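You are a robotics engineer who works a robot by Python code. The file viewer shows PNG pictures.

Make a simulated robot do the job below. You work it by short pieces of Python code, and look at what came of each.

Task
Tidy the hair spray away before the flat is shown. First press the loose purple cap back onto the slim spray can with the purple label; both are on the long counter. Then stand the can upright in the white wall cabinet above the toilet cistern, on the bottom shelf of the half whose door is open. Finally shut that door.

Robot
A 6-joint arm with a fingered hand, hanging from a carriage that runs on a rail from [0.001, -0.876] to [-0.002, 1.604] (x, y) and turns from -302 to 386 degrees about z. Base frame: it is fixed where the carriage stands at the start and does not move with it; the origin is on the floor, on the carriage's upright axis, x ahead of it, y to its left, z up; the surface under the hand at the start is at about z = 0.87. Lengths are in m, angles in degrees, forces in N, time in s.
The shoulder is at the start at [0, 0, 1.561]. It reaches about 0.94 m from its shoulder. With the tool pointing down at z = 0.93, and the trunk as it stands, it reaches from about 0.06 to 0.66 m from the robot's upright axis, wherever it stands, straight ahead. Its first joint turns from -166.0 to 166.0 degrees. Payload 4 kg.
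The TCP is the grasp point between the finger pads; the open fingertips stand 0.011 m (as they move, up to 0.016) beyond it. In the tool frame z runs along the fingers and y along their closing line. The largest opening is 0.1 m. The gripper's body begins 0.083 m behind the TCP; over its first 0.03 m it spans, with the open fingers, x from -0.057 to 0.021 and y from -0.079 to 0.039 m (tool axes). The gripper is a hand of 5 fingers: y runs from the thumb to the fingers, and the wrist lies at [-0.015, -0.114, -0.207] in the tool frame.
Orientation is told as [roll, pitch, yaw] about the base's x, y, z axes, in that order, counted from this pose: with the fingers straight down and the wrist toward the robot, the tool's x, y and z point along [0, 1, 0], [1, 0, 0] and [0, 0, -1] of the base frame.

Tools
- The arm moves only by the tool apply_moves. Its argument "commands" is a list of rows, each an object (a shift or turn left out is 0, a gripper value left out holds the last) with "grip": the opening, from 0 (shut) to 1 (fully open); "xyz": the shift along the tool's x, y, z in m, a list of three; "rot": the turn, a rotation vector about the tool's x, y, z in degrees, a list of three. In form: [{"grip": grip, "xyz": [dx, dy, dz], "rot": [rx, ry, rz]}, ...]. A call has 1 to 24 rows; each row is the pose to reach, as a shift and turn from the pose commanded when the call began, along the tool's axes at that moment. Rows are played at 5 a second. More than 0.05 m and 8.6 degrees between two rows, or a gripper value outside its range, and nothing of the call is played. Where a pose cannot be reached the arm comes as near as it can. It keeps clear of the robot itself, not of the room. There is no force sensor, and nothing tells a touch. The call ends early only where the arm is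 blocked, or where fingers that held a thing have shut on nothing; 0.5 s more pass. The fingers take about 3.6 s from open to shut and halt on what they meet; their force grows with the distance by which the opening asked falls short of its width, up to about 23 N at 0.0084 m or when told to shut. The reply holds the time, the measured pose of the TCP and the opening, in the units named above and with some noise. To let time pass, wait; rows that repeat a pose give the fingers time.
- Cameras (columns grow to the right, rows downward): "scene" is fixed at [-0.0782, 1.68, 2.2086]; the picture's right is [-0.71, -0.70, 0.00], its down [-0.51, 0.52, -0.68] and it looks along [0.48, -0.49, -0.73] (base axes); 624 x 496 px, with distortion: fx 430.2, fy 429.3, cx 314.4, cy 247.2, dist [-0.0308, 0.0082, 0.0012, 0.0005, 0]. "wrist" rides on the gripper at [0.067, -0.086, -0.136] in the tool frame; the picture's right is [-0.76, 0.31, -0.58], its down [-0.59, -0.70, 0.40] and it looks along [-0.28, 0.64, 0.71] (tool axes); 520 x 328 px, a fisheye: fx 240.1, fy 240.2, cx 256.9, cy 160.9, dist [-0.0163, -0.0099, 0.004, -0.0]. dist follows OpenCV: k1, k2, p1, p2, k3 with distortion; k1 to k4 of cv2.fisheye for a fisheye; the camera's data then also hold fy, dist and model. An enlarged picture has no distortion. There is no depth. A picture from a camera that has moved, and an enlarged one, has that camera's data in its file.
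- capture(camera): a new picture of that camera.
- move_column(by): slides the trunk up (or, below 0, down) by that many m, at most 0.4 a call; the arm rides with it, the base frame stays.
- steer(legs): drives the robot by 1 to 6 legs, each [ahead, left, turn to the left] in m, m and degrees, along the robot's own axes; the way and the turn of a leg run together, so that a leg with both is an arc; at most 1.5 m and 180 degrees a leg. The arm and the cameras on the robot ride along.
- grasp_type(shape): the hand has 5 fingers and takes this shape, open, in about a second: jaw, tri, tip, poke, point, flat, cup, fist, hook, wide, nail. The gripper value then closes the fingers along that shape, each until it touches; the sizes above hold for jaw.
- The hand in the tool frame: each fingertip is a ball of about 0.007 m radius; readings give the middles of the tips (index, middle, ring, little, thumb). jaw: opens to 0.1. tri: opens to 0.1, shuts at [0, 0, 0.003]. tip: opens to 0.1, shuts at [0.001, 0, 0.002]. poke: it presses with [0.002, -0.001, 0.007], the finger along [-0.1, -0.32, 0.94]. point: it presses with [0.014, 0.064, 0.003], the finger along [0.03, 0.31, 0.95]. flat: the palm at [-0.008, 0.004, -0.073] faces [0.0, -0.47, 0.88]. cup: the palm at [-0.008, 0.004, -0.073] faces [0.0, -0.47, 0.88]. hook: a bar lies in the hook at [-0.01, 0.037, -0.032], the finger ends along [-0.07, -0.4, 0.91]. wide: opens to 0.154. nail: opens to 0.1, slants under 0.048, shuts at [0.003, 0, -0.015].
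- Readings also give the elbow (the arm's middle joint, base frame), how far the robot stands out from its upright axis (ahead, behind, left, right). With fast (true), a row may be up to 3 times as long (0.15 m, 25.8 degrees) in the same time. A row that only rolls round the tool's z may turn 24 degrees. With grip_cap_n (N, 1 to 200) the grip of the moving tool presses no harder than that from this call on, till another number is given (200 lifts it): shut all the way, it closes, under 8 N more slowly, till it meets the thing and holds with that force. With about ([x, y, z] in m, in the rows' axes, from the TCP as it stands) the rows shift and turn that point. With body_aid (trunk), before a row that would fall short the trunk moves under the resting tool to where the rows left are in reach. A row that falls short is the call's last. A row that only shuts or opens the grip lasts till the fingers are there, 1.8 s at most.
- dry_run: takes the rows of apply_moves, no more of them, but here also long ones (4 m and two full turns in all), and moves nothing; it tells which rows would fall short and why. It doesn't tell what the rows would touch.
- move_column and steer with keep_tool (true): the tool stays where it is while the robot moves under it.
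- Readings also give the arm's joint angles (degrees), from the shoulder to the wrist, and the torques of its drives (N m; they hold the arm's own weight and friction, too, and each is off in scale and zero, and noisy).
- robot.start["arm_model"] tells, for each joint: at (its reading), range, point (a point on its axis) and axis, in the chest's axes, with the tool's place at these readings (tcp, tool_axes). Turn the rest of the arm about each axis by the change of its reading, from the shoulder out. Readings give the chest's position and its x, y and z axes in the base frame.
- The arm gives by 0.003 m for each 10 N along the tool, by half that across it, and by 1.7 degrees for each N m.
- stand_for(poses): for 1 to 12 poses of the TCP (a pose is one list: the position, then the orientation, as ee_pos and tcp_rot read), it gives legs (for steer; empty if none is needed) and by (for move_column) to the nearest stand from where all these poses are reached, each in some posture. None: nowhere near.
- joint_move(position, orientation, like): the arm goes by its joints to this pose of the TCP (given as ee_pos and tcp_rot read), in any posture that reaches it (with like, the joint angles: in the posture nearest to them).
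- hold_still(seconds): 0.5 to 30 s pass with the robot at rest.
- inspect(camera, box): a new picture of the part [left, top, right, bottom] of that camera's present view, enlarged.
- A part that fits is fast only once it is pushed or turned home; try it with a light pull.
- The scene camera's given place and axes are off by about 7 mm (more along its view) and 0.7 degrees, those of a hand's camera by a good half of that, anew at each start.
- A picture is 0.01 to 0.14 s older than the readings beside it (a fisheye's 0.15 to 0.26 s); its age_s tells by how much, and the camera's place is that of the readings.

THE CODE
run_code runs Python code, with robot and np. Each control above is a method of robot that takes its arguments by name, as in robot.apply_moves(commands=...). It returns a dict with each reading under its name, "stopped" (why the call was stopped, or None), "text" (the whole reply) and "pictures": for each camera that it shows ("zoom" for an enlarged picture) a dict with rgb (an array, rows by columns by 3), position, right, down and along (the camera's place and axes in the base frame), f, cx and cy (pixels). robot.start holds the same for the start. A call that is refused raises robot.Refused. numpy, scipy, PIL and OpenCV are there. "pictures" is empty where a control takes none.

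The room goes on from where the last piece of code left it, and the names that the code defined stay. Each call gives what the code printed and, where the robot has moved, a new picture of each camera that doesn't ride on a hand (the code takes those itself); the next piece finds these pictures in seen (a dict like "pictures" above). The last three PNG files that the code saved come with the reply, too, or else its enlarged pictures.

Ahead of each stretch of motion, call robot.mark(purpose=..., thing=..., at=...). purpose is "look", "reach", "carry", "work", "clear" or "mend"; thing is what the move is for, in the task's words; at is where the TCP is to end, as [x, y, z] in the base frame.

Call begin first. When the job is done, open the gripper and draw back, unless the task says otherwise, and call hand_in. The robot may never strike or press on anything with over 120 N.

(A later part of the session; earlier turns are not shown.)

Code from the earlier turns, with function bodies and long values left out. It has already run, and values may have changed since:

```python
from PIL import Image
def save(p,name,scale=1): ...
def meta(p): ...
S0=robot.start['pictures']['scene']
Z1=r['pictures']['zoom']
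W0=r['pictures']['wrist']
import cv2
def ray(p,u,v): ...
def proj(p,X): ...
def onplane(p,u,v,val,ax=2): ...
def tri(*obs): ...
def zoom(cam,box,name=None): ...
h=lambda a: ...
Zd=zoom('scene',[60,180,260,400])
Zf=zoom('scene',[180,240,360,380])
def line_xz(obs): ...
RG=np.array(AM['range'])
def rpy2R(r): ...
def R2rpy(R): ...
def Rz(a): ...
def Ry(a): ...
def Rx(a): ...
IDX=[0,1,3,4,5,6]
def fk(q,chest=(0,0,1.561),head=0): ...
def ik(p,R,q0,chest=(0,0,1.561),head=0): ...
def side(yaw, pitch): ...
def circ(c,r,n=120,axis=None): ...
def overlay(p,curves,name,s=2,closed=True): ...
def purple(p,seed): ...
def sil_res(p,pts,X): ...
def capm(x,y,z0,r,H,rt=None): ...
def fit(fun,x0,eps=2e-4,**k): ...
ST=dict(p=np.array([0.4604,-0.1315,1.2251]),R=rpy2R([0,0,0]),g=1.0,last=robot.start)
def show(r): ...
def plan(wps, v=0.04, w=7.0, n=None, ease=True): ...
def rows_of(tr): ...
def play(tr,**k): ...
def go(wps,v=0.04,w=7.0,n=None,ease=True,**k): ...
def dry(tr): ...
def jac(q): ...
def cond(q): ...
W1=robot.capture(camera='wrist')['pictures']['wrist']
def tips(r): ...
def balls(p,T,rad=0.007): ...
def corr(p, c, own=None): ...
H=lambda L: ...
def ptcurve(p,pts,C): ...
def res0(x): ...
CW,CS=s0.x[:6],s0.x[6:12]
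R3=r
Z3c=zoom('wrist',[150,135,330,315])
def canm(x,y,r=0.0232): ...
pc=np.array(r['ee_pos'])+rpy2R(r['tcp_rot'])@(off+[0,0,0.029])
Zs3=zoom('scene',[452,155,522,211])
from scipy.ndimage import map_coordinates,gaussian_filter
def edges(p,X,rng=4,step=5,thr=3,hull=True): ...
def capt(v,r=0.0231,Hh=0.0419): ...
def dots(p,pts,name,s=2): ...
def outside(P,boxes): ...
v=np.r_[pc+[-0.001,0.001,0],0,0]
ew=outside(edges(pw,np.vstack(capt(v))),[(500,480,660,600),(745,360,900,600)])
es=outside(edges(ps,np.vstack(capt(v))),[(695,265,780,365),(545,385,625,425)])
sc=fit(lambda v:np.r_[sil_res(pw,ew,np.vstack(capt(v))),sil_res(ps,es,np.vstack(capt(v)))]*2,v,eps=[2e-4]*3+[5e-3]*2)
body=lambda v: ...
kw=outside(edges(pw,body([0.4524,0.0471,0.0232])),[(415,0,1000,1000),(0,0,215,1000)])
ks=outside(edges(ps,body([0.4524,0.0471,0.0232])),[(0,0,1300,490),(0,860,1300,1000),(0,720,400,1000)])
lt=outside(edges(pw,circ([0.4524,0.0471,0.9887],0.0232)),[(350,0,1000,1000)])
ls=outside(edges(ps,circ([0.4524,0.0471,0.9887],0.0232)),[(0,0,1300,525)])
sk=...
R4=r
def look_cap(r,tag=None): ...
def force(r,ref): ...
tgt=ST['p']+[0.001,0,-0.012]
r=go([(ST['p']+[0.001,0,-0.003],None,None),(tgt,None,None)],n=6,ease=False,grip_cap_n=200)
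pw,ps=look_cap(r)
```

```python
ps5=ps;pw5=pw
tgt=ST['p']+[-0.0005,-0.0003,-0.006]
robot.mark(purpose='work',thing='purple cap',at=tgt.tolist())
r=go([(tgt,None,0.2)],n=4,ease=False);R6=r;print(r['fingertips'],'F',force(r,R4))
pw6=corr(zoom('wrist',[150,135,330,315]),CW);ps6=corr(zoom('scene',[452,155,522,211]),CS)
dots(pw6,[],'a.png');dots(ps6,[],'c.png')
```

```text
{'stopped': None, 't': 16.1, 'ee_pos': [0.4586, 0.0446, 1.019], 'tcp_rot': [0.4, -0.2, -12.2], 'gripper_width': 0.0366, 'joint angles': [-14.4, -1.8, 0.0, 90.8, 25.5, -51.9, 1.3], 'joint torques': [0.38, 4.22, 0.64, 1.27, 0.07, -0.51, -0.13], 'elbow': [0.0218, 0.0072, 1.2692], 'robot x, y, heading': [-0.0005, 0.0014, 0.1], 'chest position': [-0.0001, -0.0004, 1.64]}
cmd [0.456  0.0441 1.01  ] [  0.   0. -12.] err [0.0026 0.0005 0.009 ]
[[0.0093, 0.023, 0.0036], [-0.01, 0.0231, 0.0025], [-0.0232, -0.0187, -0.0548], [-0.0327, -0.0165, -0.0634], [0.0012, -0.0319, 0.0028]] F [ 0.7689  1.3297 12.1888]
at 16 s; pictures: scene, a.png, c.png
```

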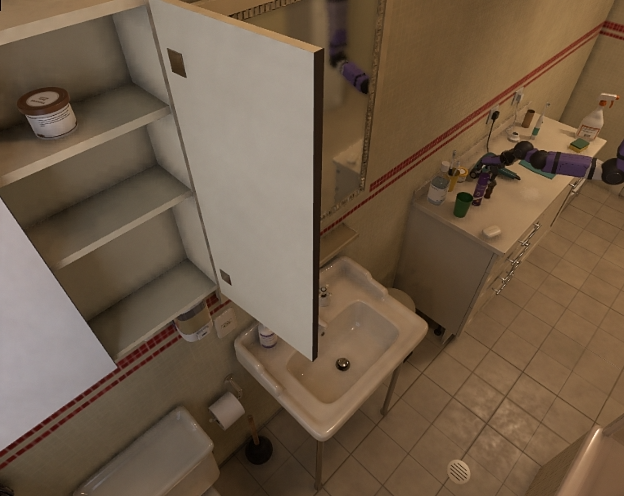

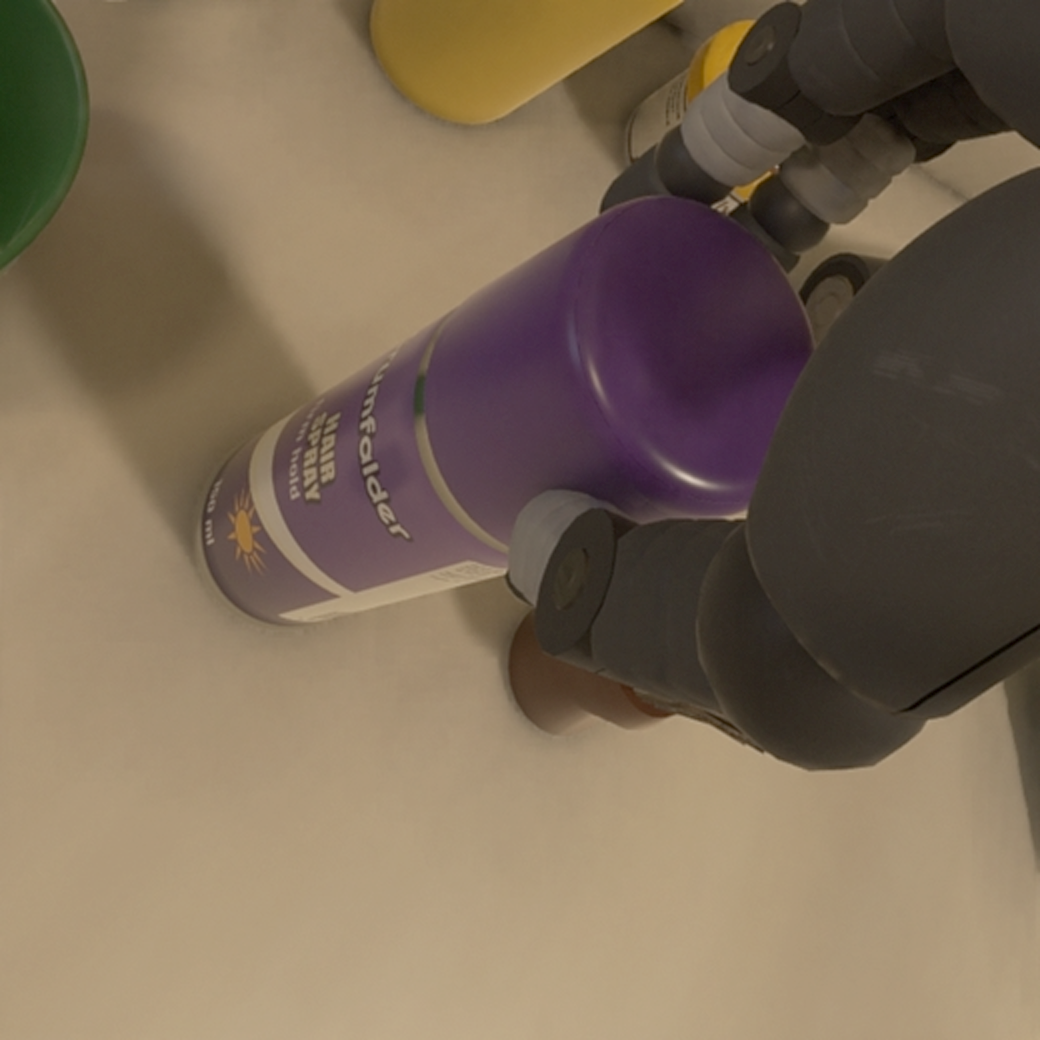

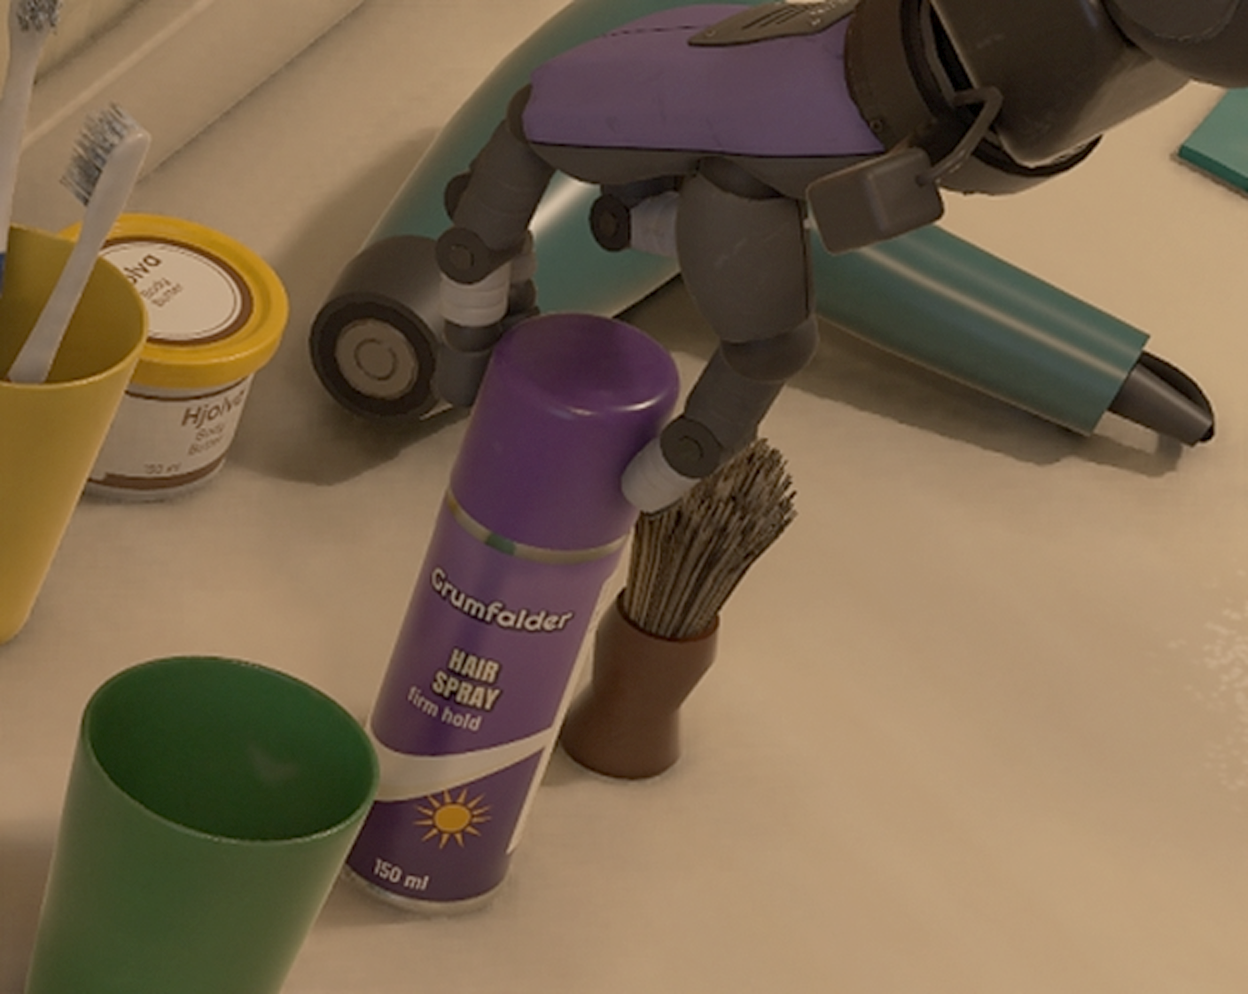

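```python
tgt=np.array([0.4565,0.0444,1.027])
robot.mark(purpose='work',thing='purple cap',at=tgt.tolist())
r=go([(tgt,None,None)],n=5,ease=False);R7=r;print(r['fingertips'],'F',force(r,R4))
pw7=corr(zoom('wrist',[150,135,330,315]),CW);ps7=corr(zoom('scene',[452,155,522,211]),CS)
dots(pw7,[],'a.png');overlay(ps7,canm(0.4525,0.0477,0.0228)[:2],'c.png')
```

```text
{'stopped': None, 't': 17.5, 'ee_pos': [0.457, 0.0452, 1.0279], 'tcp_rot': [0.2, -0.1, -12.1], 'gripper_width': 0.0346, 'joint angles': [-14.9, -2.1, 0.0, 92.6, 27.1, -53.3, -0.2], 'joint torques': [-0.31, 11.88, 0.72, 6.84, 0.23, 1.23, 0.05], 'elbow': [0.0211, 0.0061, 1.268], 'robot x, y, heading': [-0.0005, 0.0014, 0.1], 'chest position': [-0.0003, -0.0005, 1.6398]}
cmd [0.4565 0.0444 1.027 ] [  0.   0. -12.] err [0.0005 0.0008 0.0009]
[[0.0087, 0.0232, 0.0038], [-0.0102, 0.0231, 0.0041], [-0.0232, -0.02, -0.0553], [-0.0327, -0.0165, -0.0634], [0.0012, -0.0319, 0.0028]] F [-3.1325 -0.2025  1.3445]
at 17 s; pictures: scene, a.png, c.png
```

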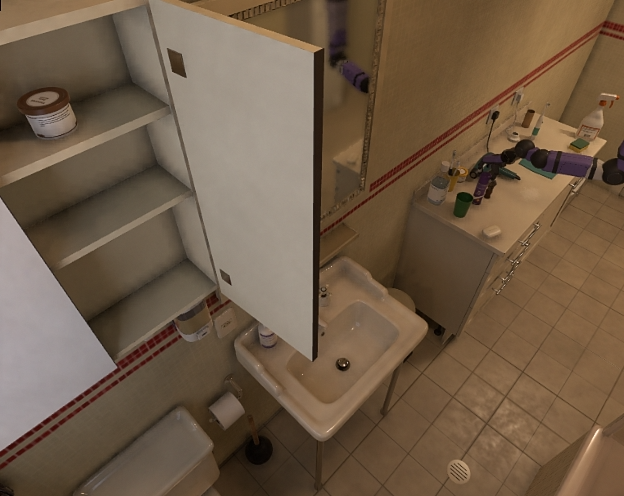

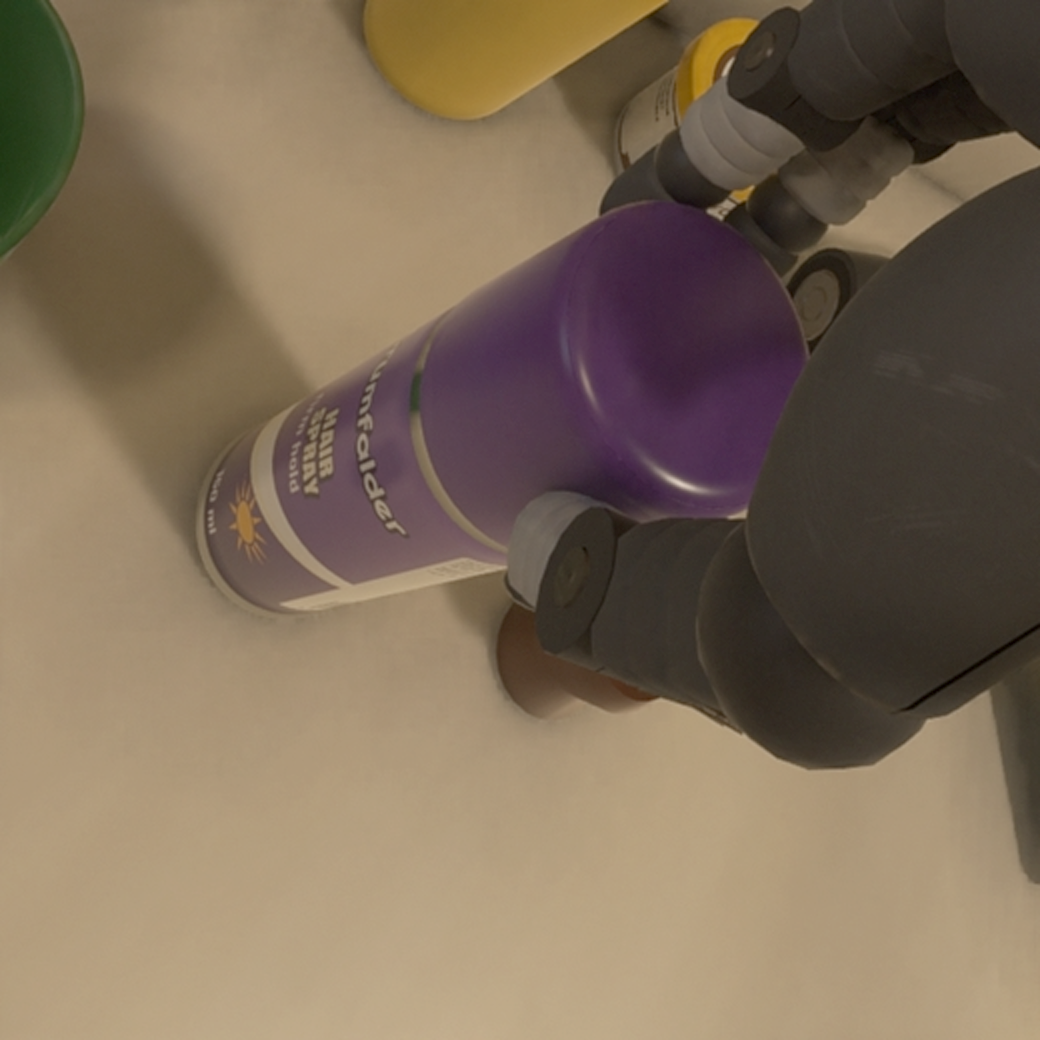

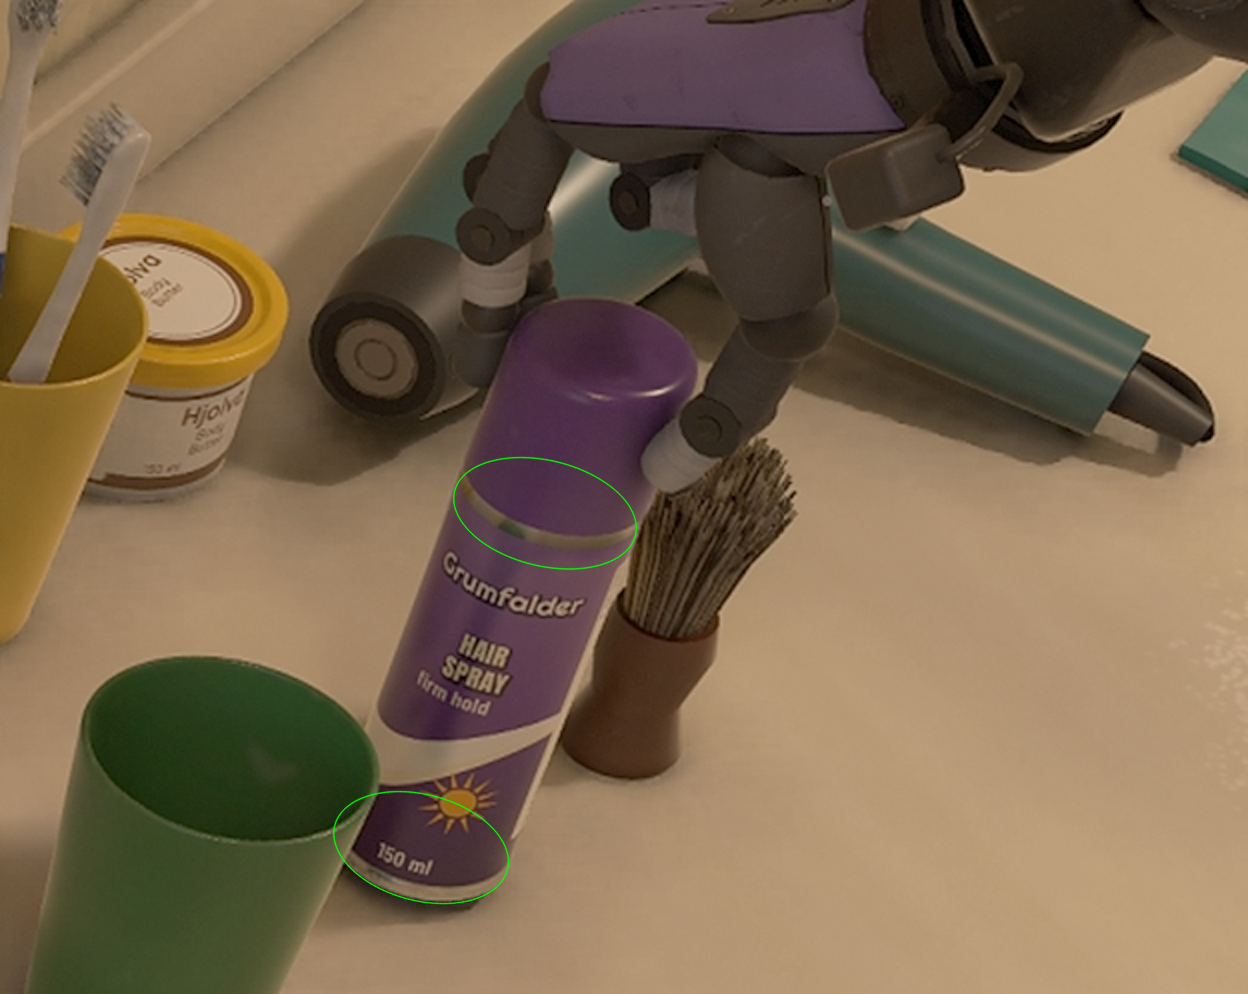

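```python
w=lambda p:corr(p,CW);s_=lambda p:corr(p,CS)
obsw=[(w(W0),h(205),h(8)),(w(W0),h(400),h(155)),(w(W0),h(540),h(268)),(w(W1),h(747),h(12)),(w(W1),h(800),h(75)),(w(W1),h(838),h(131))]
obss=[(s_(S0),h(800),h(364)),(s_(S0),h(1000),h(215)),(s_(Z1),100,77),(s_(Zd),h(600),h(785)),(s_(Zd),h(900),h(569))]
print(line_xz(obsw),line_xz(obsw+obss),sep='\n')
for xw in (0.66,0.68):
    c=onplane(s_(Zd),h(752),h(350),xw,0); print(' back corner',c,'back edge left',onplane(s_(Zd),h(300),h(637),xw,0))
    z=c[2]
    fr=onplane(s_(Zd),h(882),h(470),z)
    print(' front right',fr,'front left',onplane(s_(Zd),h(412),h(797),z))
    hb=onplane(s_(Zf),h(290),h(376),fr[0]-0.005,0); print(' door hinge bottom',hb)
    fe=onplane(s_(Zf),h(920),h(855),hb[2]);print(' door free bottom',fe,onplane(s_(Zf),h(953),h(821),hb[2]))
QS=np.array([0,-7,0,71,39,4,95.])
for pitch in (15,25,35):
  for yaw in (-10,0,10):
    for dy in (0.1,0.2):
        q=QS;out=[]
        for x,z in ((0.4525,0.97),(0.44,1.1),(0.44,1.2),(0.44,1.3),(0.44,1.4),(0.45,1.5),(0.53,1.5),(0.615,1.48)):
            q,e=ik(np.array([x,-dy,z]),side(yaw,pitch),q,(0,0,1.64));out.append(f"{cond(q):.3f}{'!' if e>1e-3 else ''}")
            if z==0.97 or x==0.45: out.append(str(q[IDX].round(0)))
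        print(pitch,yaw,dy,*out)
```

```text
(array([0.6835, 1.0872]), array([-0.0004, -0.0005,  0.0009, -0.0004,  0.0008, -0.0003]))
(array([0.6774, 1.0884]), array([ 0.0028,  0.0027,  0.004 , -0.0015, -0.0003, -0.0014, -0.0134,
       -0.0069,  0.0061,  0.0037,  0.0032]))
 back corner [0.66   1.3872 1.3891] back edge left [0.66   1.6568 1.3865]
 front right [0.5369 1.387  1.3891] front left [0.5353 1.6602 1.3891]
 door hinge bottom [0.5319 1.3821 1.3552]
 door free bottom [0.2402 1.3562 1.3552] [0.2411 1.3404 1.3552]
 back corner [0.68   1.3793 1.3668] back edge left [0.68   1.6562 1.3642]
 front right [0.5536 1.3791 1.3668] front left [0.552  1.6597 1.3668]
 door hinge bottom [0.5486 1.374  1.3319]
 door free bottom [0.2489 1.3474 1.3319] [0.2498 1.3312 1.3319]
15 -10 0.1 -0.000! [-23.  17.  15.  65.   8. 134.] -0.070 -0.090 -0.081 -0.067! -0.059! [-24.  11. 143.  84. -21.  18.] -0.070! -0.085
15 -10 0.2 -0.000! [ -1.  16.  17.  52.  24. 124.] -0.067 -0.070 -0.061 -0.048 -0.039! [ -5.  15. 144.  84. -39.  11.] -0.053 -0.070
15 0 0.1 -0.000! [-18.  13.  18.  59.  21. 130.] -0.066 -0.069 -0.062 -0.050 -0.043! [-21.  11. 147.  84. -32.  13.] -0.050! -0.064
15 0 0.2 -0.018 [ 10.   9.  30.  34.  33. 107.] -0.056 -0.056 -0.047 -0.032 -0.019! [  2.  16. 147.  84. -55.   6.] -0.032 -0.050
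15 10 0.1 -0.023 [ -7.   3.  36.  40.  29. 111.] -0.051 -0.051 -0.044 -0.031 -0.027! [-13.   9. 147.  75. -47.  19.] -0.029 -0.044
15 10 0.2 -0.039 [28.  4. 40.  0. 34. 81.] -0.054 -0.054 -0.044 -0.026 -0.001 [ 34.   5. 146. -18. -72.  97.] -0.014 -0.034
25 -10 0.1 -0.011 [-24.  15.  22.  64.   0. 124.] -0.081 -0.086 -0.071! -0.058! -0.055! [-22.  11. 143.  84. -25.  12.] -0.067! -0.081!
25 -10 0.2 -0.035 [ -1.   7.  40.  47.   9. 106.] -0.073 -0.067 -0.055 -0.043! -0.038! [ -3.  16. 143.  84. -41.   6.] -0.052! -0.070!
25 0 0.1 -0.040 [-17.   3.  45.  52.   5. 109.] -0.071 -0.067 -0.056 -0.043! -0.040! [-18.  11. 147.  84. -36.   7.] -0.049! -0.063!
25 0 0.2 -0.049 [11.  1. 51. 28. 14. 92.] -0.061 -0.054 -0.040 -0.024 -0.018! [  3.  16. 146.  84. -56.   0.] -0.032! -0.048
25 10 0.1 -0.048 [-5. -4. 56. 33. 12. 95.] -0.056 -0.051 -0.039 -0.025! -0.026! [-13.  13. 147.  84. -49.   3.] -0.029! -0.042
25 10 0.2 -0.053 [25. -1. 55.  4. 16. 77.] -0.058 -0.051 -0.034 -0.011 0.018 [ 30.  12. 147. -11. -88.  86.] 0.012 0.010!
35 -10 0.1 -0.048 [-22.   7.  47.  61. -13. 103.] -0.089 -0.077! -0.061! -0.052! -0.053! [-20.  12. 143.  84. -27.   7.] -0.065! -0.079!
35 -10 0.2 -0.058 [ 0.  3. 54. 45. -5. 92.] -0.075 -0.063 -0.050 -0.039! -0.038! [ -2.  16. 141.  84. -42.   1.] -0.052! -0.069!
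35 0 0.1 -0.060 [-15.  -0.  58.  50.  -8.  94.] -0.074 -0.063 -0.050! -0.038! -0.037! [-16.  11. 147.  84. -38.   1.] -0.048! -0.063!
35 0 0.2 -0.064 [10. -1. 61. 29. -1. 83.] -0.064 -0.050 -0.033 -0.023! -0.019! [  4.  17. 144.  84. -57.  -5.] -0.033! -0.050!
35 10 0.1 -0.061 [-5. -6. 66. 33. -3. 85.] -0.059 -0.048 -0.034 -0.023! -0.024! [-11.  13. 147.  84. -51.  -3.] -0.030! -0.044!
35 10 0.2 -0.064 [22. -3. 65.  9.  1. 72.] -0.059 -0.045 -0.023 0.010 0.036 [  29.   19.  145.  -15. -103.   83.] 0.029 0.017!
at 17 s; pictures: none, as the robot has not moved
```

```python
def margin(q): return float(np.min(np.minimum(q-RG[:,0],RG[:,1]-q)[IDX]))
def check(poses,q,chest,head=0):
    m=999;c=9;qs=[]
    for p,R in poses:
        q,e=ik(np.array(p),R,q,chest,head);qs.append(q)
        m=min(m,margin(q) if e<1e-3 else -e*1000);c=min(c,-cond(q))
    return round(m,1),round(c,3),qs
for pitch in (5,10,15):
  for yaw in (0,6):
    for cz in (1.48,1.52):
        m,c,qs=check([([0.38,0.045,0.975],side(yaw,pitch)),([0.45,0.0477,0.96],side(yaw,pitch))],np.array([-40,0,0,60,60,0,110.]),(0,0,cz));print('counter',pitch,yaw,cz,m,c,qs[-1].round(0))
for pitch in (5,10,15):
  res=[]
  for yaw in (0,10,20,30):
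    for cy in (1.45,1.52,1.59):
        R=side(yaw,pitch)
        m,c,qs=check([([x,1.52,z],R) for x,z in ((0.44,1.1),(0.48,1.3),(0.49,1.45),(0.51,1.48),(0.615,1.48),(0.615,1.455))],QS,(0,cy,1.64));res.append((m,c,yaw,cy,qs[3].round(0)))
  for x in sorted(res,key=lambda x:-x[0])[:6]:print('cab',pitch,*x)
```

```text
counter 5 0 1.48 -32.4 0.052 [-49.   4.   0.  59.  84.  -2. 113.]
counter 5 0 1.52 -30.7 0.026 [-49.  12.   0.  36.  84.  -0. 129.]
counter 5 6 1.48 -16.6 0.058 [-47.  -1.   0.  66.  78.   1. 111.]
counter 5 6 1.52 -15.4 0.038 [-48.   5.   0.  47.  79.   4. 124.]
counter 10 0 1.48 -30.4 0.06 [-49.   3.   0.  66.  84.  -6. 106.]
counter 10 0 1.52 -27.1 0.041 [-49.   8.   0.  48.  83.  -5. 118.]
counter 10 6 1.48 -14.5 0.066 [-47.  -2.   0.  73.  77.  -4. 103.]
counter 10 6 1.52 -11.8 0.051 [-47.   2.   0.  58.  76.  -1. 114.]
counter 15 0 1.48 -29.2 0.068 [-49.   2.   0.  72.  83. -10.  98.]
counter 15 0 1.52 -24.6 0.053 [-49.   5.   0.  57.  81.  -9. 109.]
counter 15 6 1.48 -13.3 0.074 [-47.  -4.   0.  78.  76.  -9.  96.]
counter 15 6 1.52 -9.3 0.061 [-47.  -0.   0.  65.  75.  -6. 106.]
cab 5 11.4 0.052 20 1.45 [-35.   9.   0. 135.  70. -32.  37.]
cab 5 11.0 0.056 10 1.52 [-30.  10.   0. 135.  73. -29.  35.]
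cab 5 9.4 0.042 10 1.59 [-15.   6.   0. 137.  60. -39.  43.]
cab 5 9.1 0.057 0 1.59 [-23.  11.   0. 133.  75. -27.  35.]
cab 5 9.1 0.029 30 1.59 [ 21.   0.   0. 138. -22. -50. 103.]
cab 5 8.7 0.035 30 1.45 [-26.   3.   0. 138.  49. -44.  51.]
cab 10 7.5 0.037 10 1.59 [-16.  11.   0. 139.  70. -44.  29.]
cab 10 7.3 0.021 30 1.59 [ 23.   3.   0. 139. -29. -57. 107.]
cab 10 6.8 0.029 30 1.45 [-28.   8.   0. 140.  61. -50.  36.]
cab 10 6.4 0.021 20 1.59 [ -3.   4.   0. 140.  39. -56.  53.]
cab 10 6.2 0.033 20 1.52 [-22.   9.   0. 140.  67. -46.  31.]
cab 10 6.0 0.048 20 1.45 [-36.  14.   0. 137.  78. -36.  25.]
cab 15 5.8 0.013 30 1.59 [ 26.   8.   0. 140. -44. -65. 118.]
cab 15 5.1 0.025 30 1.45 [-29.  15.   0. 141.  78. -53.  15.]
cab 15 4.8 0.015 20 1.59 [ -8.  11.   0. 142.  62. -61.  28.]
cab 15 4.1 0.011 30 1.52 [-12.   8.   0. 142.  50. -64.  38.]
cab 15 1.8 0.029 20 1.52 [-24.  16.   0. 142.  82. -49.  12.]
cab 15 0.7 0.034 10 1.59 [-17.  17.   0. 140.  83. -46.  12.]
at 17 s; pictures: none, as the robot has not moved
```

```python
def hand_spheres(g):
    y=0.0075+0.05*g
    S=[(0.0095,y-.002,.003,.008),(-.009,y-.002,.004,.008),(0,-y,.003,.009),(.012,.03+.02*g,-.035,.01),(-.009,.031+.02*g,-.037,.01)]
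    S+=[(x,.015,-.08,.016) for x in(.01,-.009,-.028,-.043)]+[(-.027,.018,-.035,.011),(-.043,.012,-.045,.011),(.003,-.03-.035*g,-.02,.011),(.005,-.052,-.05,.014),(.003,-.04,-.085,.022),(0,-.02,-.11,.025),(-.035,-.02,-.11,.025),(-.015,-.07,-.15,.043),(-.015,-.114,-.207,.052),(.072,-.098,-.15,.027)]
    return np.array(S)
def robot_spheres(q,g,chest,head=0):
    p,R,pts=fk(q,chest,head);S=hand_spheres(g);out=[np.c_[p+S[:,:3]@R.T,S[:,3]]]
    for a,b,rr in((pts[1],pts[3],.06),(pts[3],pts[4],.055),(pts[4],pts[5],.05)):
        out.append(np.c_[np.linspace(a,b,8),np.full(8,rr)])
    return np.vstack(out)
def d_cyl(S,x,y,r,z1):
    a=np.hypot(S[:,0]-x,S[:,1]-y)-r;b=S[:,2]-z1
    return float((np.where((a>0)&(b>0),np.hypot(a,b),np.maximum(a,b))-S[:,3]).min())
OB=dict(can=(0.453,0.0477,0.023,1.035),brush=(0.4395,-0.033,0.021,0.975),cup=(0.468,0.168,0.04,0.975),top=(0.5,0,2,0.87),tb=(0.585,0.035,0.05,1.06))
def report(tr,q,chest,head=0):
    for p,R,g in tr:
        q,e=ik(p,R,q,chest,head);S=robot_spheres(q,g,chest,head)
        print(p,q[IDX].round(0),round(e,4),round(cond(q),3),{k:round(d_cyl(S,*o),3) for k,o in OB.items()})
    return q
RS=side(3,10)
keep=dict(ST);ST.update(p=np.array([0.45,0.044,1.065]),g=0.72)
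tr=plan([([0.385,0.043,1.075],RS,0.7)],w=7.8);q=report(tr,np.array([26,1,0,95,-16,-58,2.]),(0,0.22,1.64))
ST.update(p=np.array([0.385,0.043,0.975]),R=RS,g=0.7)
tr=plan([([0.450,0.0465,0.962],RS,0.66)],v=0.02);q=report(tr,q,(0,0.22,1.54))
ST.update(keep)
```

```text
[0.4485 0.044  1.0652] [ 32.   1.  95. -24. -58.   7.] 0.0 -0.048 {'can': 0.024, 'brush': 0.094, 'cup': 0.115, 'top': 0.182, 'tb': 0.036}
[0.4454 0.0439 1.0657] [ 34.  -0.  96. -27. -54.  12.] 0.0 -0.052 {'can': 0.024, 'brush': 0.094, 'cup': 0.114, 'top': 0.181, 'tb': 0.04}
[0.4407 0.0439 1.0664] [ 37.  -3.  97. -29. -49.  17.] 0.0 -0.058 {'can': 0.025, 'brush': 0.093, 'cup': 0.112, 'top': 0.18, 'tb': 0.045}
[0.4361 0.0438 1.0671] [ 39.  -5.  97. -31. -43.  22.] 0.0 -0.062 {'can': 0.026, 'brush': 0.092, 'cup': 0.11, 'top': 0.178, 'tb': 0.052}
[0.4314 0.0437 1.0679] [ 41.  -7.  97. -31. -38.  27.] 0.0 -0.065 {'can': 0.028, 'brush': 0.092, 'cup': 0.108, 'top': 0.178, 'tb': 0.058}
[0.4268 0.0436 1.0686] [ 43.  -9.  97. -31. -32.  31.] 0.0 -0.067 {'can': 0.029, 'brush': 0.091, 'cup': 0.107, 'top': 0.177, 'tb': 0.066}
[0.4221 0.0436 1.0693] [ 44. -11.  96. -30. -25.  35.] 0.0 -0.067 {'can': 0.031, 'brush': 0.091, 'cup': 0.106, 'top': 0.178, 'tb': 0.073}
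[0.4175 0.0435 1.07  ] [ 45. -13.  95. -29. -19.  40.] 0.0 -0.065 {'can': 0.032, 'brush': 0.091, 'cup': 0.105, 'top': 0.178, 'tb': 0.081}
[0.4129 0.0434 1.0707] [ 45. -15.  93. -27. -13.  44.] 0.0 -0.062 {'can': 0.035, 'brush': 0.09, 'cup': 0.105, 'top': 0.179, 'tb': 0.09}
[0.4082 0.0434 1.0714] [ 44. -16.  92. -24.  -7.  49.] 0.0 -0.057 {'can': 0.037, 'brush': 0.09, 'cup': 0.106, 'top': 0.181, 'tb': 0.098}
[0.4036 0.0433 1.0721] [ 42. -18.  90. -19.  -1.  55.] 0.0 -0.051 {'can': 0.04, 'brush': 0.09, 'cup': 0.107, 'top': 0.181, 'tb': 0.106}
[0.3989 0.0432 1.0729] [ 38. -19.  89. -13.   5.  62.] 0.0 -0.045 {'can': 0.043, 'brush': 0.09, 'cup': 0.108, 'top': 0.175, 'tb': 0.115}
[0.3943 0.0431 1.0736] [ 32. -19.  87.  -5.  11.  70.] 0.0 -0.04 {'can': 0.047, 'brush': 0.09, 'cup': 0.11, 'top': 0.169, 'tb': 0.123}
[0.3896 0.0431 1.0743] [ 25. -19.  85.   7.  15.  81.] 0.0 -0.036 {'can': 0.051, 'brush': 0.09, 'cup': 0.113, 'top': 0.164, 'tb': 0.132}
[0.3865 0.043  1.0748] [ 18. -19.  83.  16.  17.  89.] 0.0 -0.034 {'can': 0.053, 'brush': 0.091, 'cup': 0.115, 'top': 0.161, 'tb': 0.137}
[0.385 0.043 1.075] [ 15. -19.  82.  21.  18.  93.] 0.0 -0.034 {'can': 0.055, 'brush': 0.091, 'cup': 0.116, 'top': 0.159, 'tb': 0.14}
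[0.3904 0.0433 0.9739] [ 14. -18.  81.  21.  17.  94.] 0.0 -0.036 {'can': 0.04, 'brush': 0.028, 'cup': 0.064, 'top': 0.058, 'tb': 0.133}
[0.4012 0.0439 0.9718] [ 12. -16.  79.  23.  17.  94.] 0.0 -0.039 {'can': 0.032, 'brush': 0.02, 'cup': 0.056, 'top': 0.056, 'tb': 0.122}
[0.4175 0.0447 0.9685] [ 11. -14.  76.  25.  17.  95.] 0.0 -0.043 {'can': 0.02, 'brush': 0.013, 'cup': 0.047, 'top': 0.053, 'tb': 0.106}
[0.4338 0.0456 0.9652] [  9. -11.  73.  26.  17.  96.] 0.0 -0.046 {'can': 0.011, 'brush': 0.011, 'cup': 0.039, 'top': 0.05, 'tb': 0.089}
[0.4446 0.0462 0.9631] [ 8. -9. 71. 27. 17. 96.] 0.0 -0.048 {'can': 0.008, 'brush': 0.012, 'cup': 0.032, 'top': 0.048, 'tb': 0.079}
[0.45   0.0465 0.962 ] [ 8. -9. 70. 27. 17. 97.] 0.0 -0.049 {'can': 0.007, 'brush': 0.009, 'cup': 0.029, 'top': 0.046, 'tb': 0.073}
at 17 s; pictures: none, as the robot has not moved
```

```python
robot.mark(purpose='carry',thing='spray can',at=[0.456,0.0444,1.0195])
r=go([([0.456,0.0444,1.0195],None,None)],n=3,ease=False)
robot.mark(purpose='clear',thing='purple cap',at=[0.452,0.045,1.062])
tr=[(ST['p'],ST['R'],0.7)]
ST['g']=0.7
tr+=plan([([0.452,0.045,1.062],None,0.72)],v=0.02)
r=play(tr);print(r['fingertips'])
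ps8=corr(zoom('scene',[452,155,522,211]),CS);overlay(ps8,canm(0.4525,0.0477,0.0228)[:2],'c.png')
```

```text
{'stopped': None, 't': 18.5, 'ee_pos': [0.4557, 0.0449, 1.0196], 'tcp_rot': [0.2, -0.1, -12.2], 'gripper_width': 0.0356, 'joint angles': [-14.7, -2.1, 0.0, 91.4, 26.3, -52.3, 0.8], 'joint torques': [-0.51, 10.04, 0.52, 6.23, 0.28, 0.87, 0.01], 'elbow': [0.0211, 0.0061, 1.268], 'robot x, y, heading': [-0.0005, 0.0014, 0.1], 'chest position': [-0.0003, -0.0005, 1.6399]}
cmd [0.456  0.0444 1.0195] [  0.   0. -12.] err [-0.0003  0.0005  0.0001]
{'stopped': None, 't': 21.0, 'ee_pos': [0.4519, 0.0446, 1.062], 'tcp_rot': [0.2, -0.1, -12.2], 'gripper_width': 0.0706, 'joint angles': [-16.3, -2.6, 0.0, 99.6, 33.6, -58.9, -6.1], 'joint torques': [-0.36, 10.8, 0.8, 6.41, 0.06, 0.98, 0.06], 'elbow': [0.0201, 0.0044, 1.2667], 'robot x, y, heading': [-0.0005, 0.0014, 0.1], 'chest position': [-0.0003, -0.0005, 1.6398]}
cmd [0.452 0.045 1.062] [  0.   0. -12.] err [-0.0001 -0.0004  0.    ]
[[0.0089, 0.043, 0.0023], [-0.0089, 0.0433, 0.004], [-0.0231, -0.016, -0.0405], [-0.0337, -0.0165, -0.0489], [0.0002, -0.0448, 0.0035]]
at 21 s; pictures: scene, c.png
```

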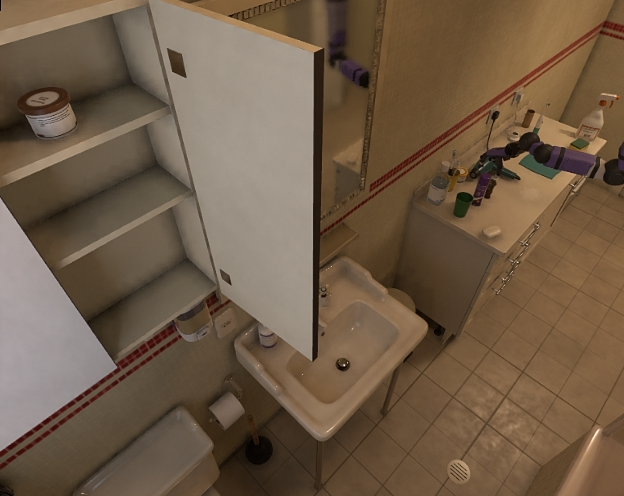

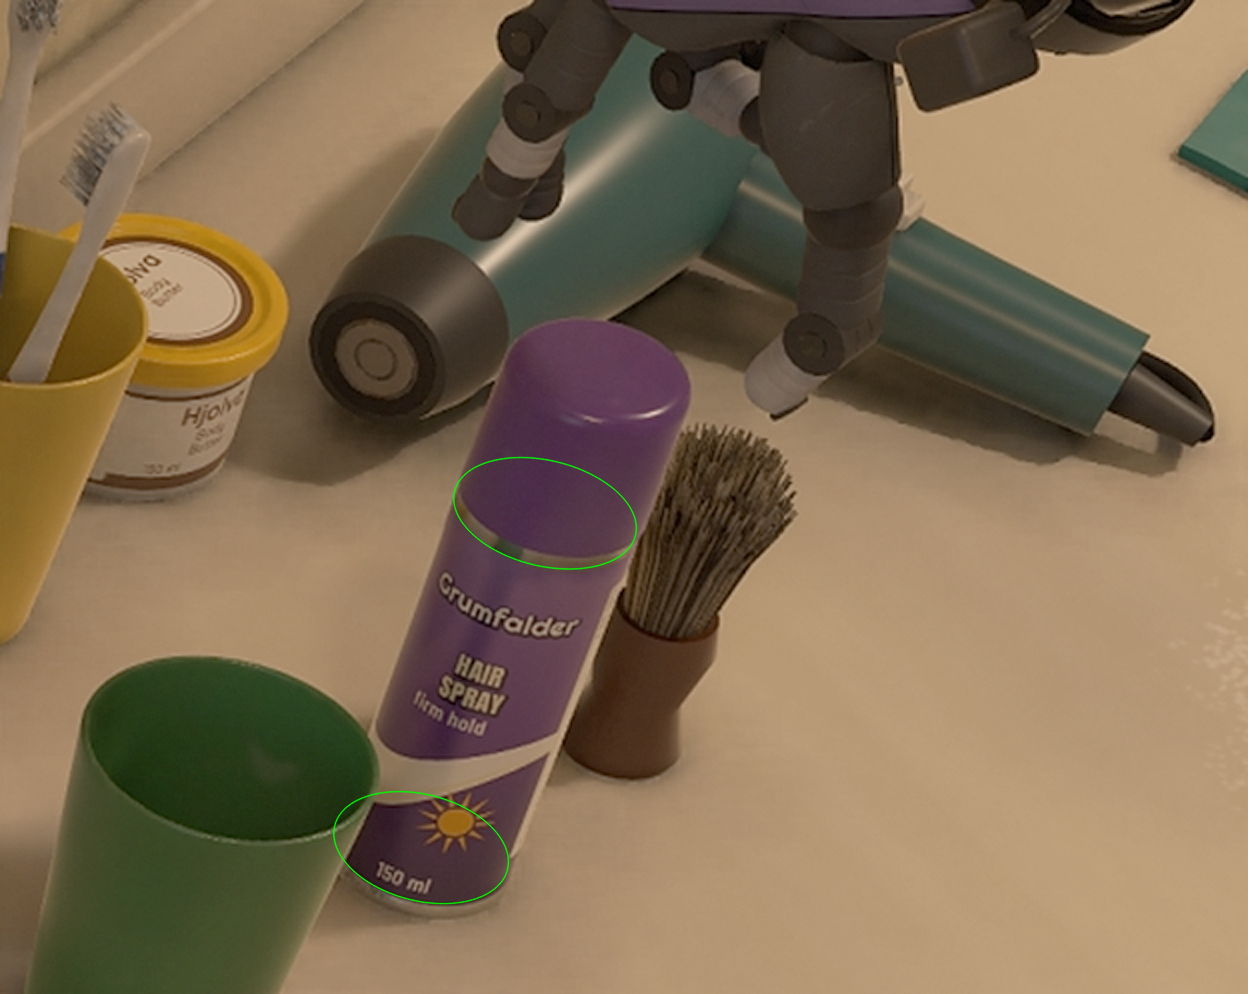

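```python
def sync(r):
    ST.update(p=np.array(r['ee_pos']),R=rpy2R(r['tcp_rot']),last=r);show(r)
robot.mark(purpose='reach',thing='spray can',at=[0.45,0.0465,0.962])
r=robot.steer(legs=[[0,0.22,0]],keep_tool=True);sync(r)
assert not r['stopped'] and abs(r['robot x, y, heading'][1]-0.22)<0.03 and r['ee_pos'][2]>1.055
r=go([([0.385,0.044,1.075],RS,0.7)],w=7.8)
assert not r['stopped'] and np.linalg.norm(np.array(r['ee_pos'])-ST['p'])<0.008
r=robot.move_column(by=-0.10);ST['p']=ST['p']+[0,0,-0.1];show(r);R9=r
W9=corr(robot.capture(camera='wrist')['pictures']['wrist'],CW)
KX,KY=0.4518,0.0479
overlay(W9,canm(KX,KY,0.0228)[:2],'a.png')
ps9=corr(zoom('scene',[445,150,565,245]),CS);overlay(ps9,balls(ps9,tips(r)[[0,1,4]]),'c.png')
```

```text
{'stopped': None, 't': 26.0, 'ee_pos': [0.4521, 0.0459, 1.0624], 'tcp_rot': [0.2, -0.1, -12.2], 'gripper_width': 0.0706, 'joint angles': [30.7, 1.9, 0.0, 94.4, -22.0, -58.8, 4.2], 'joint torques': [-0.14, 12.18, 0.48, 6.8, 0.09, 1.1, 0.16], 'elbow': [0.0446, 0.197, 1.2701], 'robot x, y, heading': [-0.0016, 0.2231, 0.0], 'chest position': [-0.0006, 0.2209, 1.6413]}
{'stopped': None, 't': 29.7, 'ee_pos': [0.3839, 0.0436, 1.0762], 'tcp_rot': [80.0, -0.2, -87.1], 'gripper_width': 0.0691, 'joint angles': [14.6, -18.8, 0.0, 81.5, 20.8, 17.8, 93.3], 'joint torques': [0.0, 2.53, 0.7, 6.24, 0.52, 1.59, -0.05], 'elbow': [-0.0826, 0.2449, 1.2742], 'robot x, y, heading': [-0.0016, 0.2231, 0.0], 'chest position': [-0.0006, 0.2209, 1.6413]}
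cmd [0.385 0.044 1.075] [ 80.   0. -87.] err [-0.0011 -0.0004  0.0012]
{'stopped': None, 't': 31.4, 'ee_pos': [0.3857, 0.0433, 0.975], 'tcp_rot': [79.9, -0.2, -87.0], 'gripper_width': 0.0691, 'joint angles': [14.9, -18.8, 0.0, 81.6, 20.4, 17.7, 93.0], 'joint torques': [-0.29, 3.61, 0.54, 6.08, 0.77, 1.83, 0.05], 'elbow': [-0.0802, 0.2435, 1.1794], 'robot x, y, heading': [-0.0016, 0.2231, 0.0], 'chest position': [-0.0, 0.2211, 1.5409]}
at 31 s; pictures: scene, a.png, c.png
```

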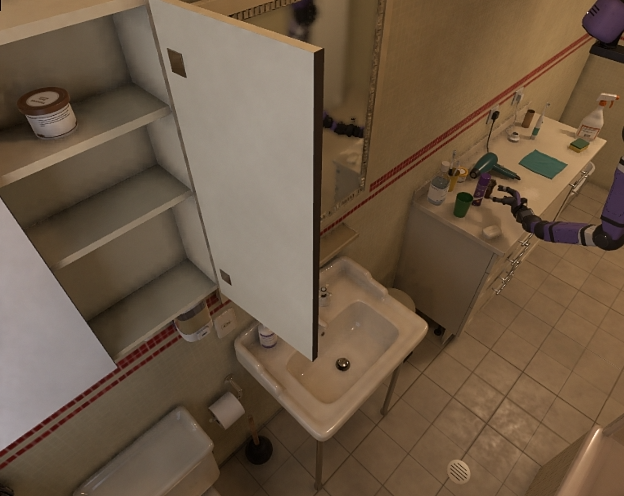

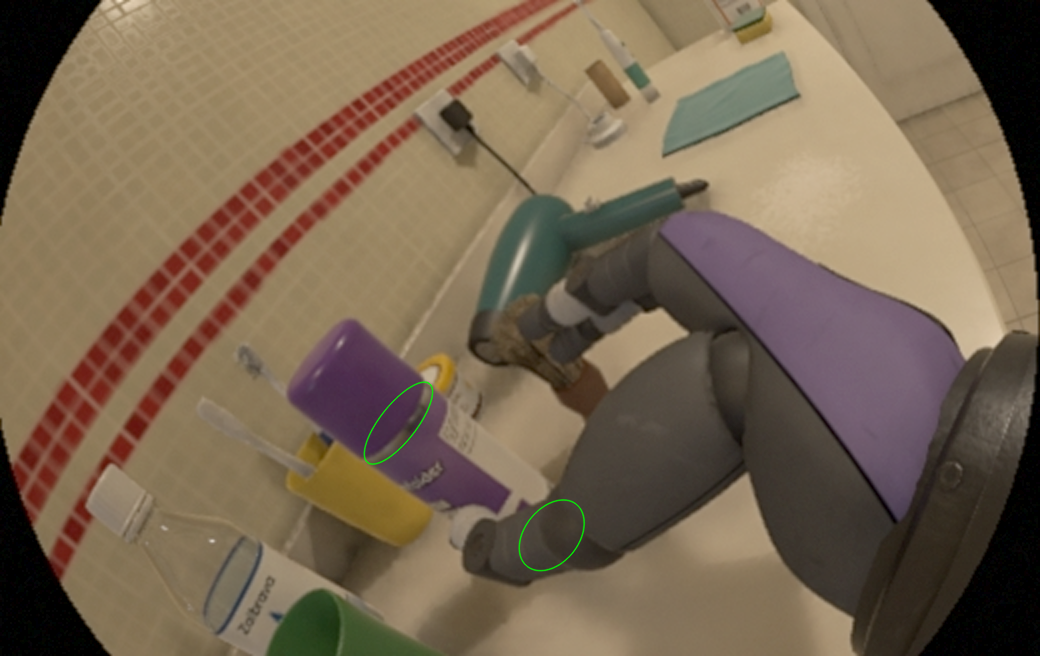

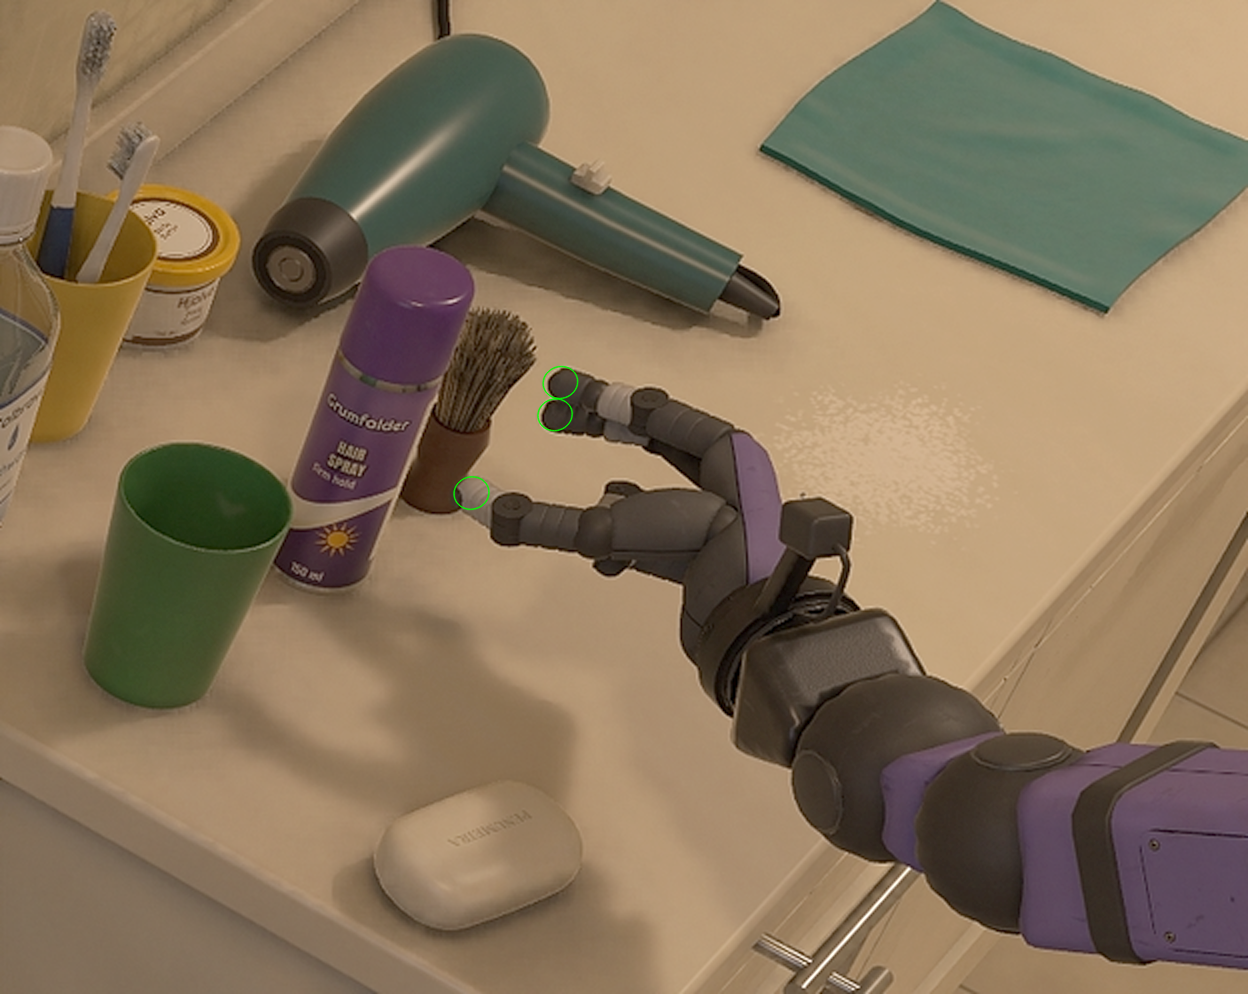

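```python
robot.mark(purpose='reach',thing='spray can',at=[0.451,0.0468,0.963])
tr=plan([([0.451,0.0468,0.963],RS,0.66)],v=0.017)
r=play(tr)
assert not r['stopped']
r=play([(ST['p'],RS,0.25)],grip_cap_n=18);R10=r;print(r['fingertips'])
W10=corr(robot.capture(camera='wrist')['pictures']['wrist'],CW)
overlay(W10,canm(KX,KY,0.0228)[:2],'a.png')
ps10=corr(zoom('scene',[452,160,532,224]),CS);overlay(ps10,canm(KX,KY,0.0228)[:2],'c.png')
```

```text
{'stopped': None, 't': 33.1, 'ee_pos': [0.4519, 0.0474, 0.963], 'tcp_rot': [80.0, -0.2, -87.1], 'gripper_width': 0.0683, 'joint angles': [8.0, -8.2, 0.0, 70.0, 27.7, 17.4, 96.6], 'joint torques': [-0.11, 6.27, 0.54, 5.94, 0.73, 1.58, -0.05], 'elbow': [-0.0161, 0.2243, 1.1663], 'robot x, y, heading': [-0.0016, 0.2231, 0.0], 'chest position': [0.0001, 0.2211, 1.5409]}
cmd [0.451  0.0468 0.963 ] [ 80.   0. -87.] err [0.0009 0.0006 0.    ]
{'stopped': None, 't': 34.4, 'ee_pos': [0.4515, 0.0474, 0.9626], 'tcp_rot': [79.9, -0.2, -87.1], 'gripper_width': 0.0398, 'joint angles': [8.0, -8.3, 0.0, 70.0, 27.6, 17.4, 96.5], 'joint torques': [-0.47, 7.74, 0.59, 5.91, 0.79, 1.9, 0.03], 'elbow': [-0.0161, 0.2243, 1.1663], 'robot x, y, heading': [-0.0016, 0.2231, 0.0], 'chest position': [-0.0, 0.2211, 1.5408]}
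cmd [0.451  0.0468 0.963 ] [ 80.  -0. -87.] err [ 0.0005  0.0006 -0.0004]
[[0.0092, 0.0262, 0.0037], [-0.0083, 0.0267, 0.0048], [-0.0228, -0.0178, -0.0454], [-0.0312, -0.0171, -0.0542], [0.0004, -0.0311, 0.0028]]
at 34 s; pictures: scene, a.png, c.png
```

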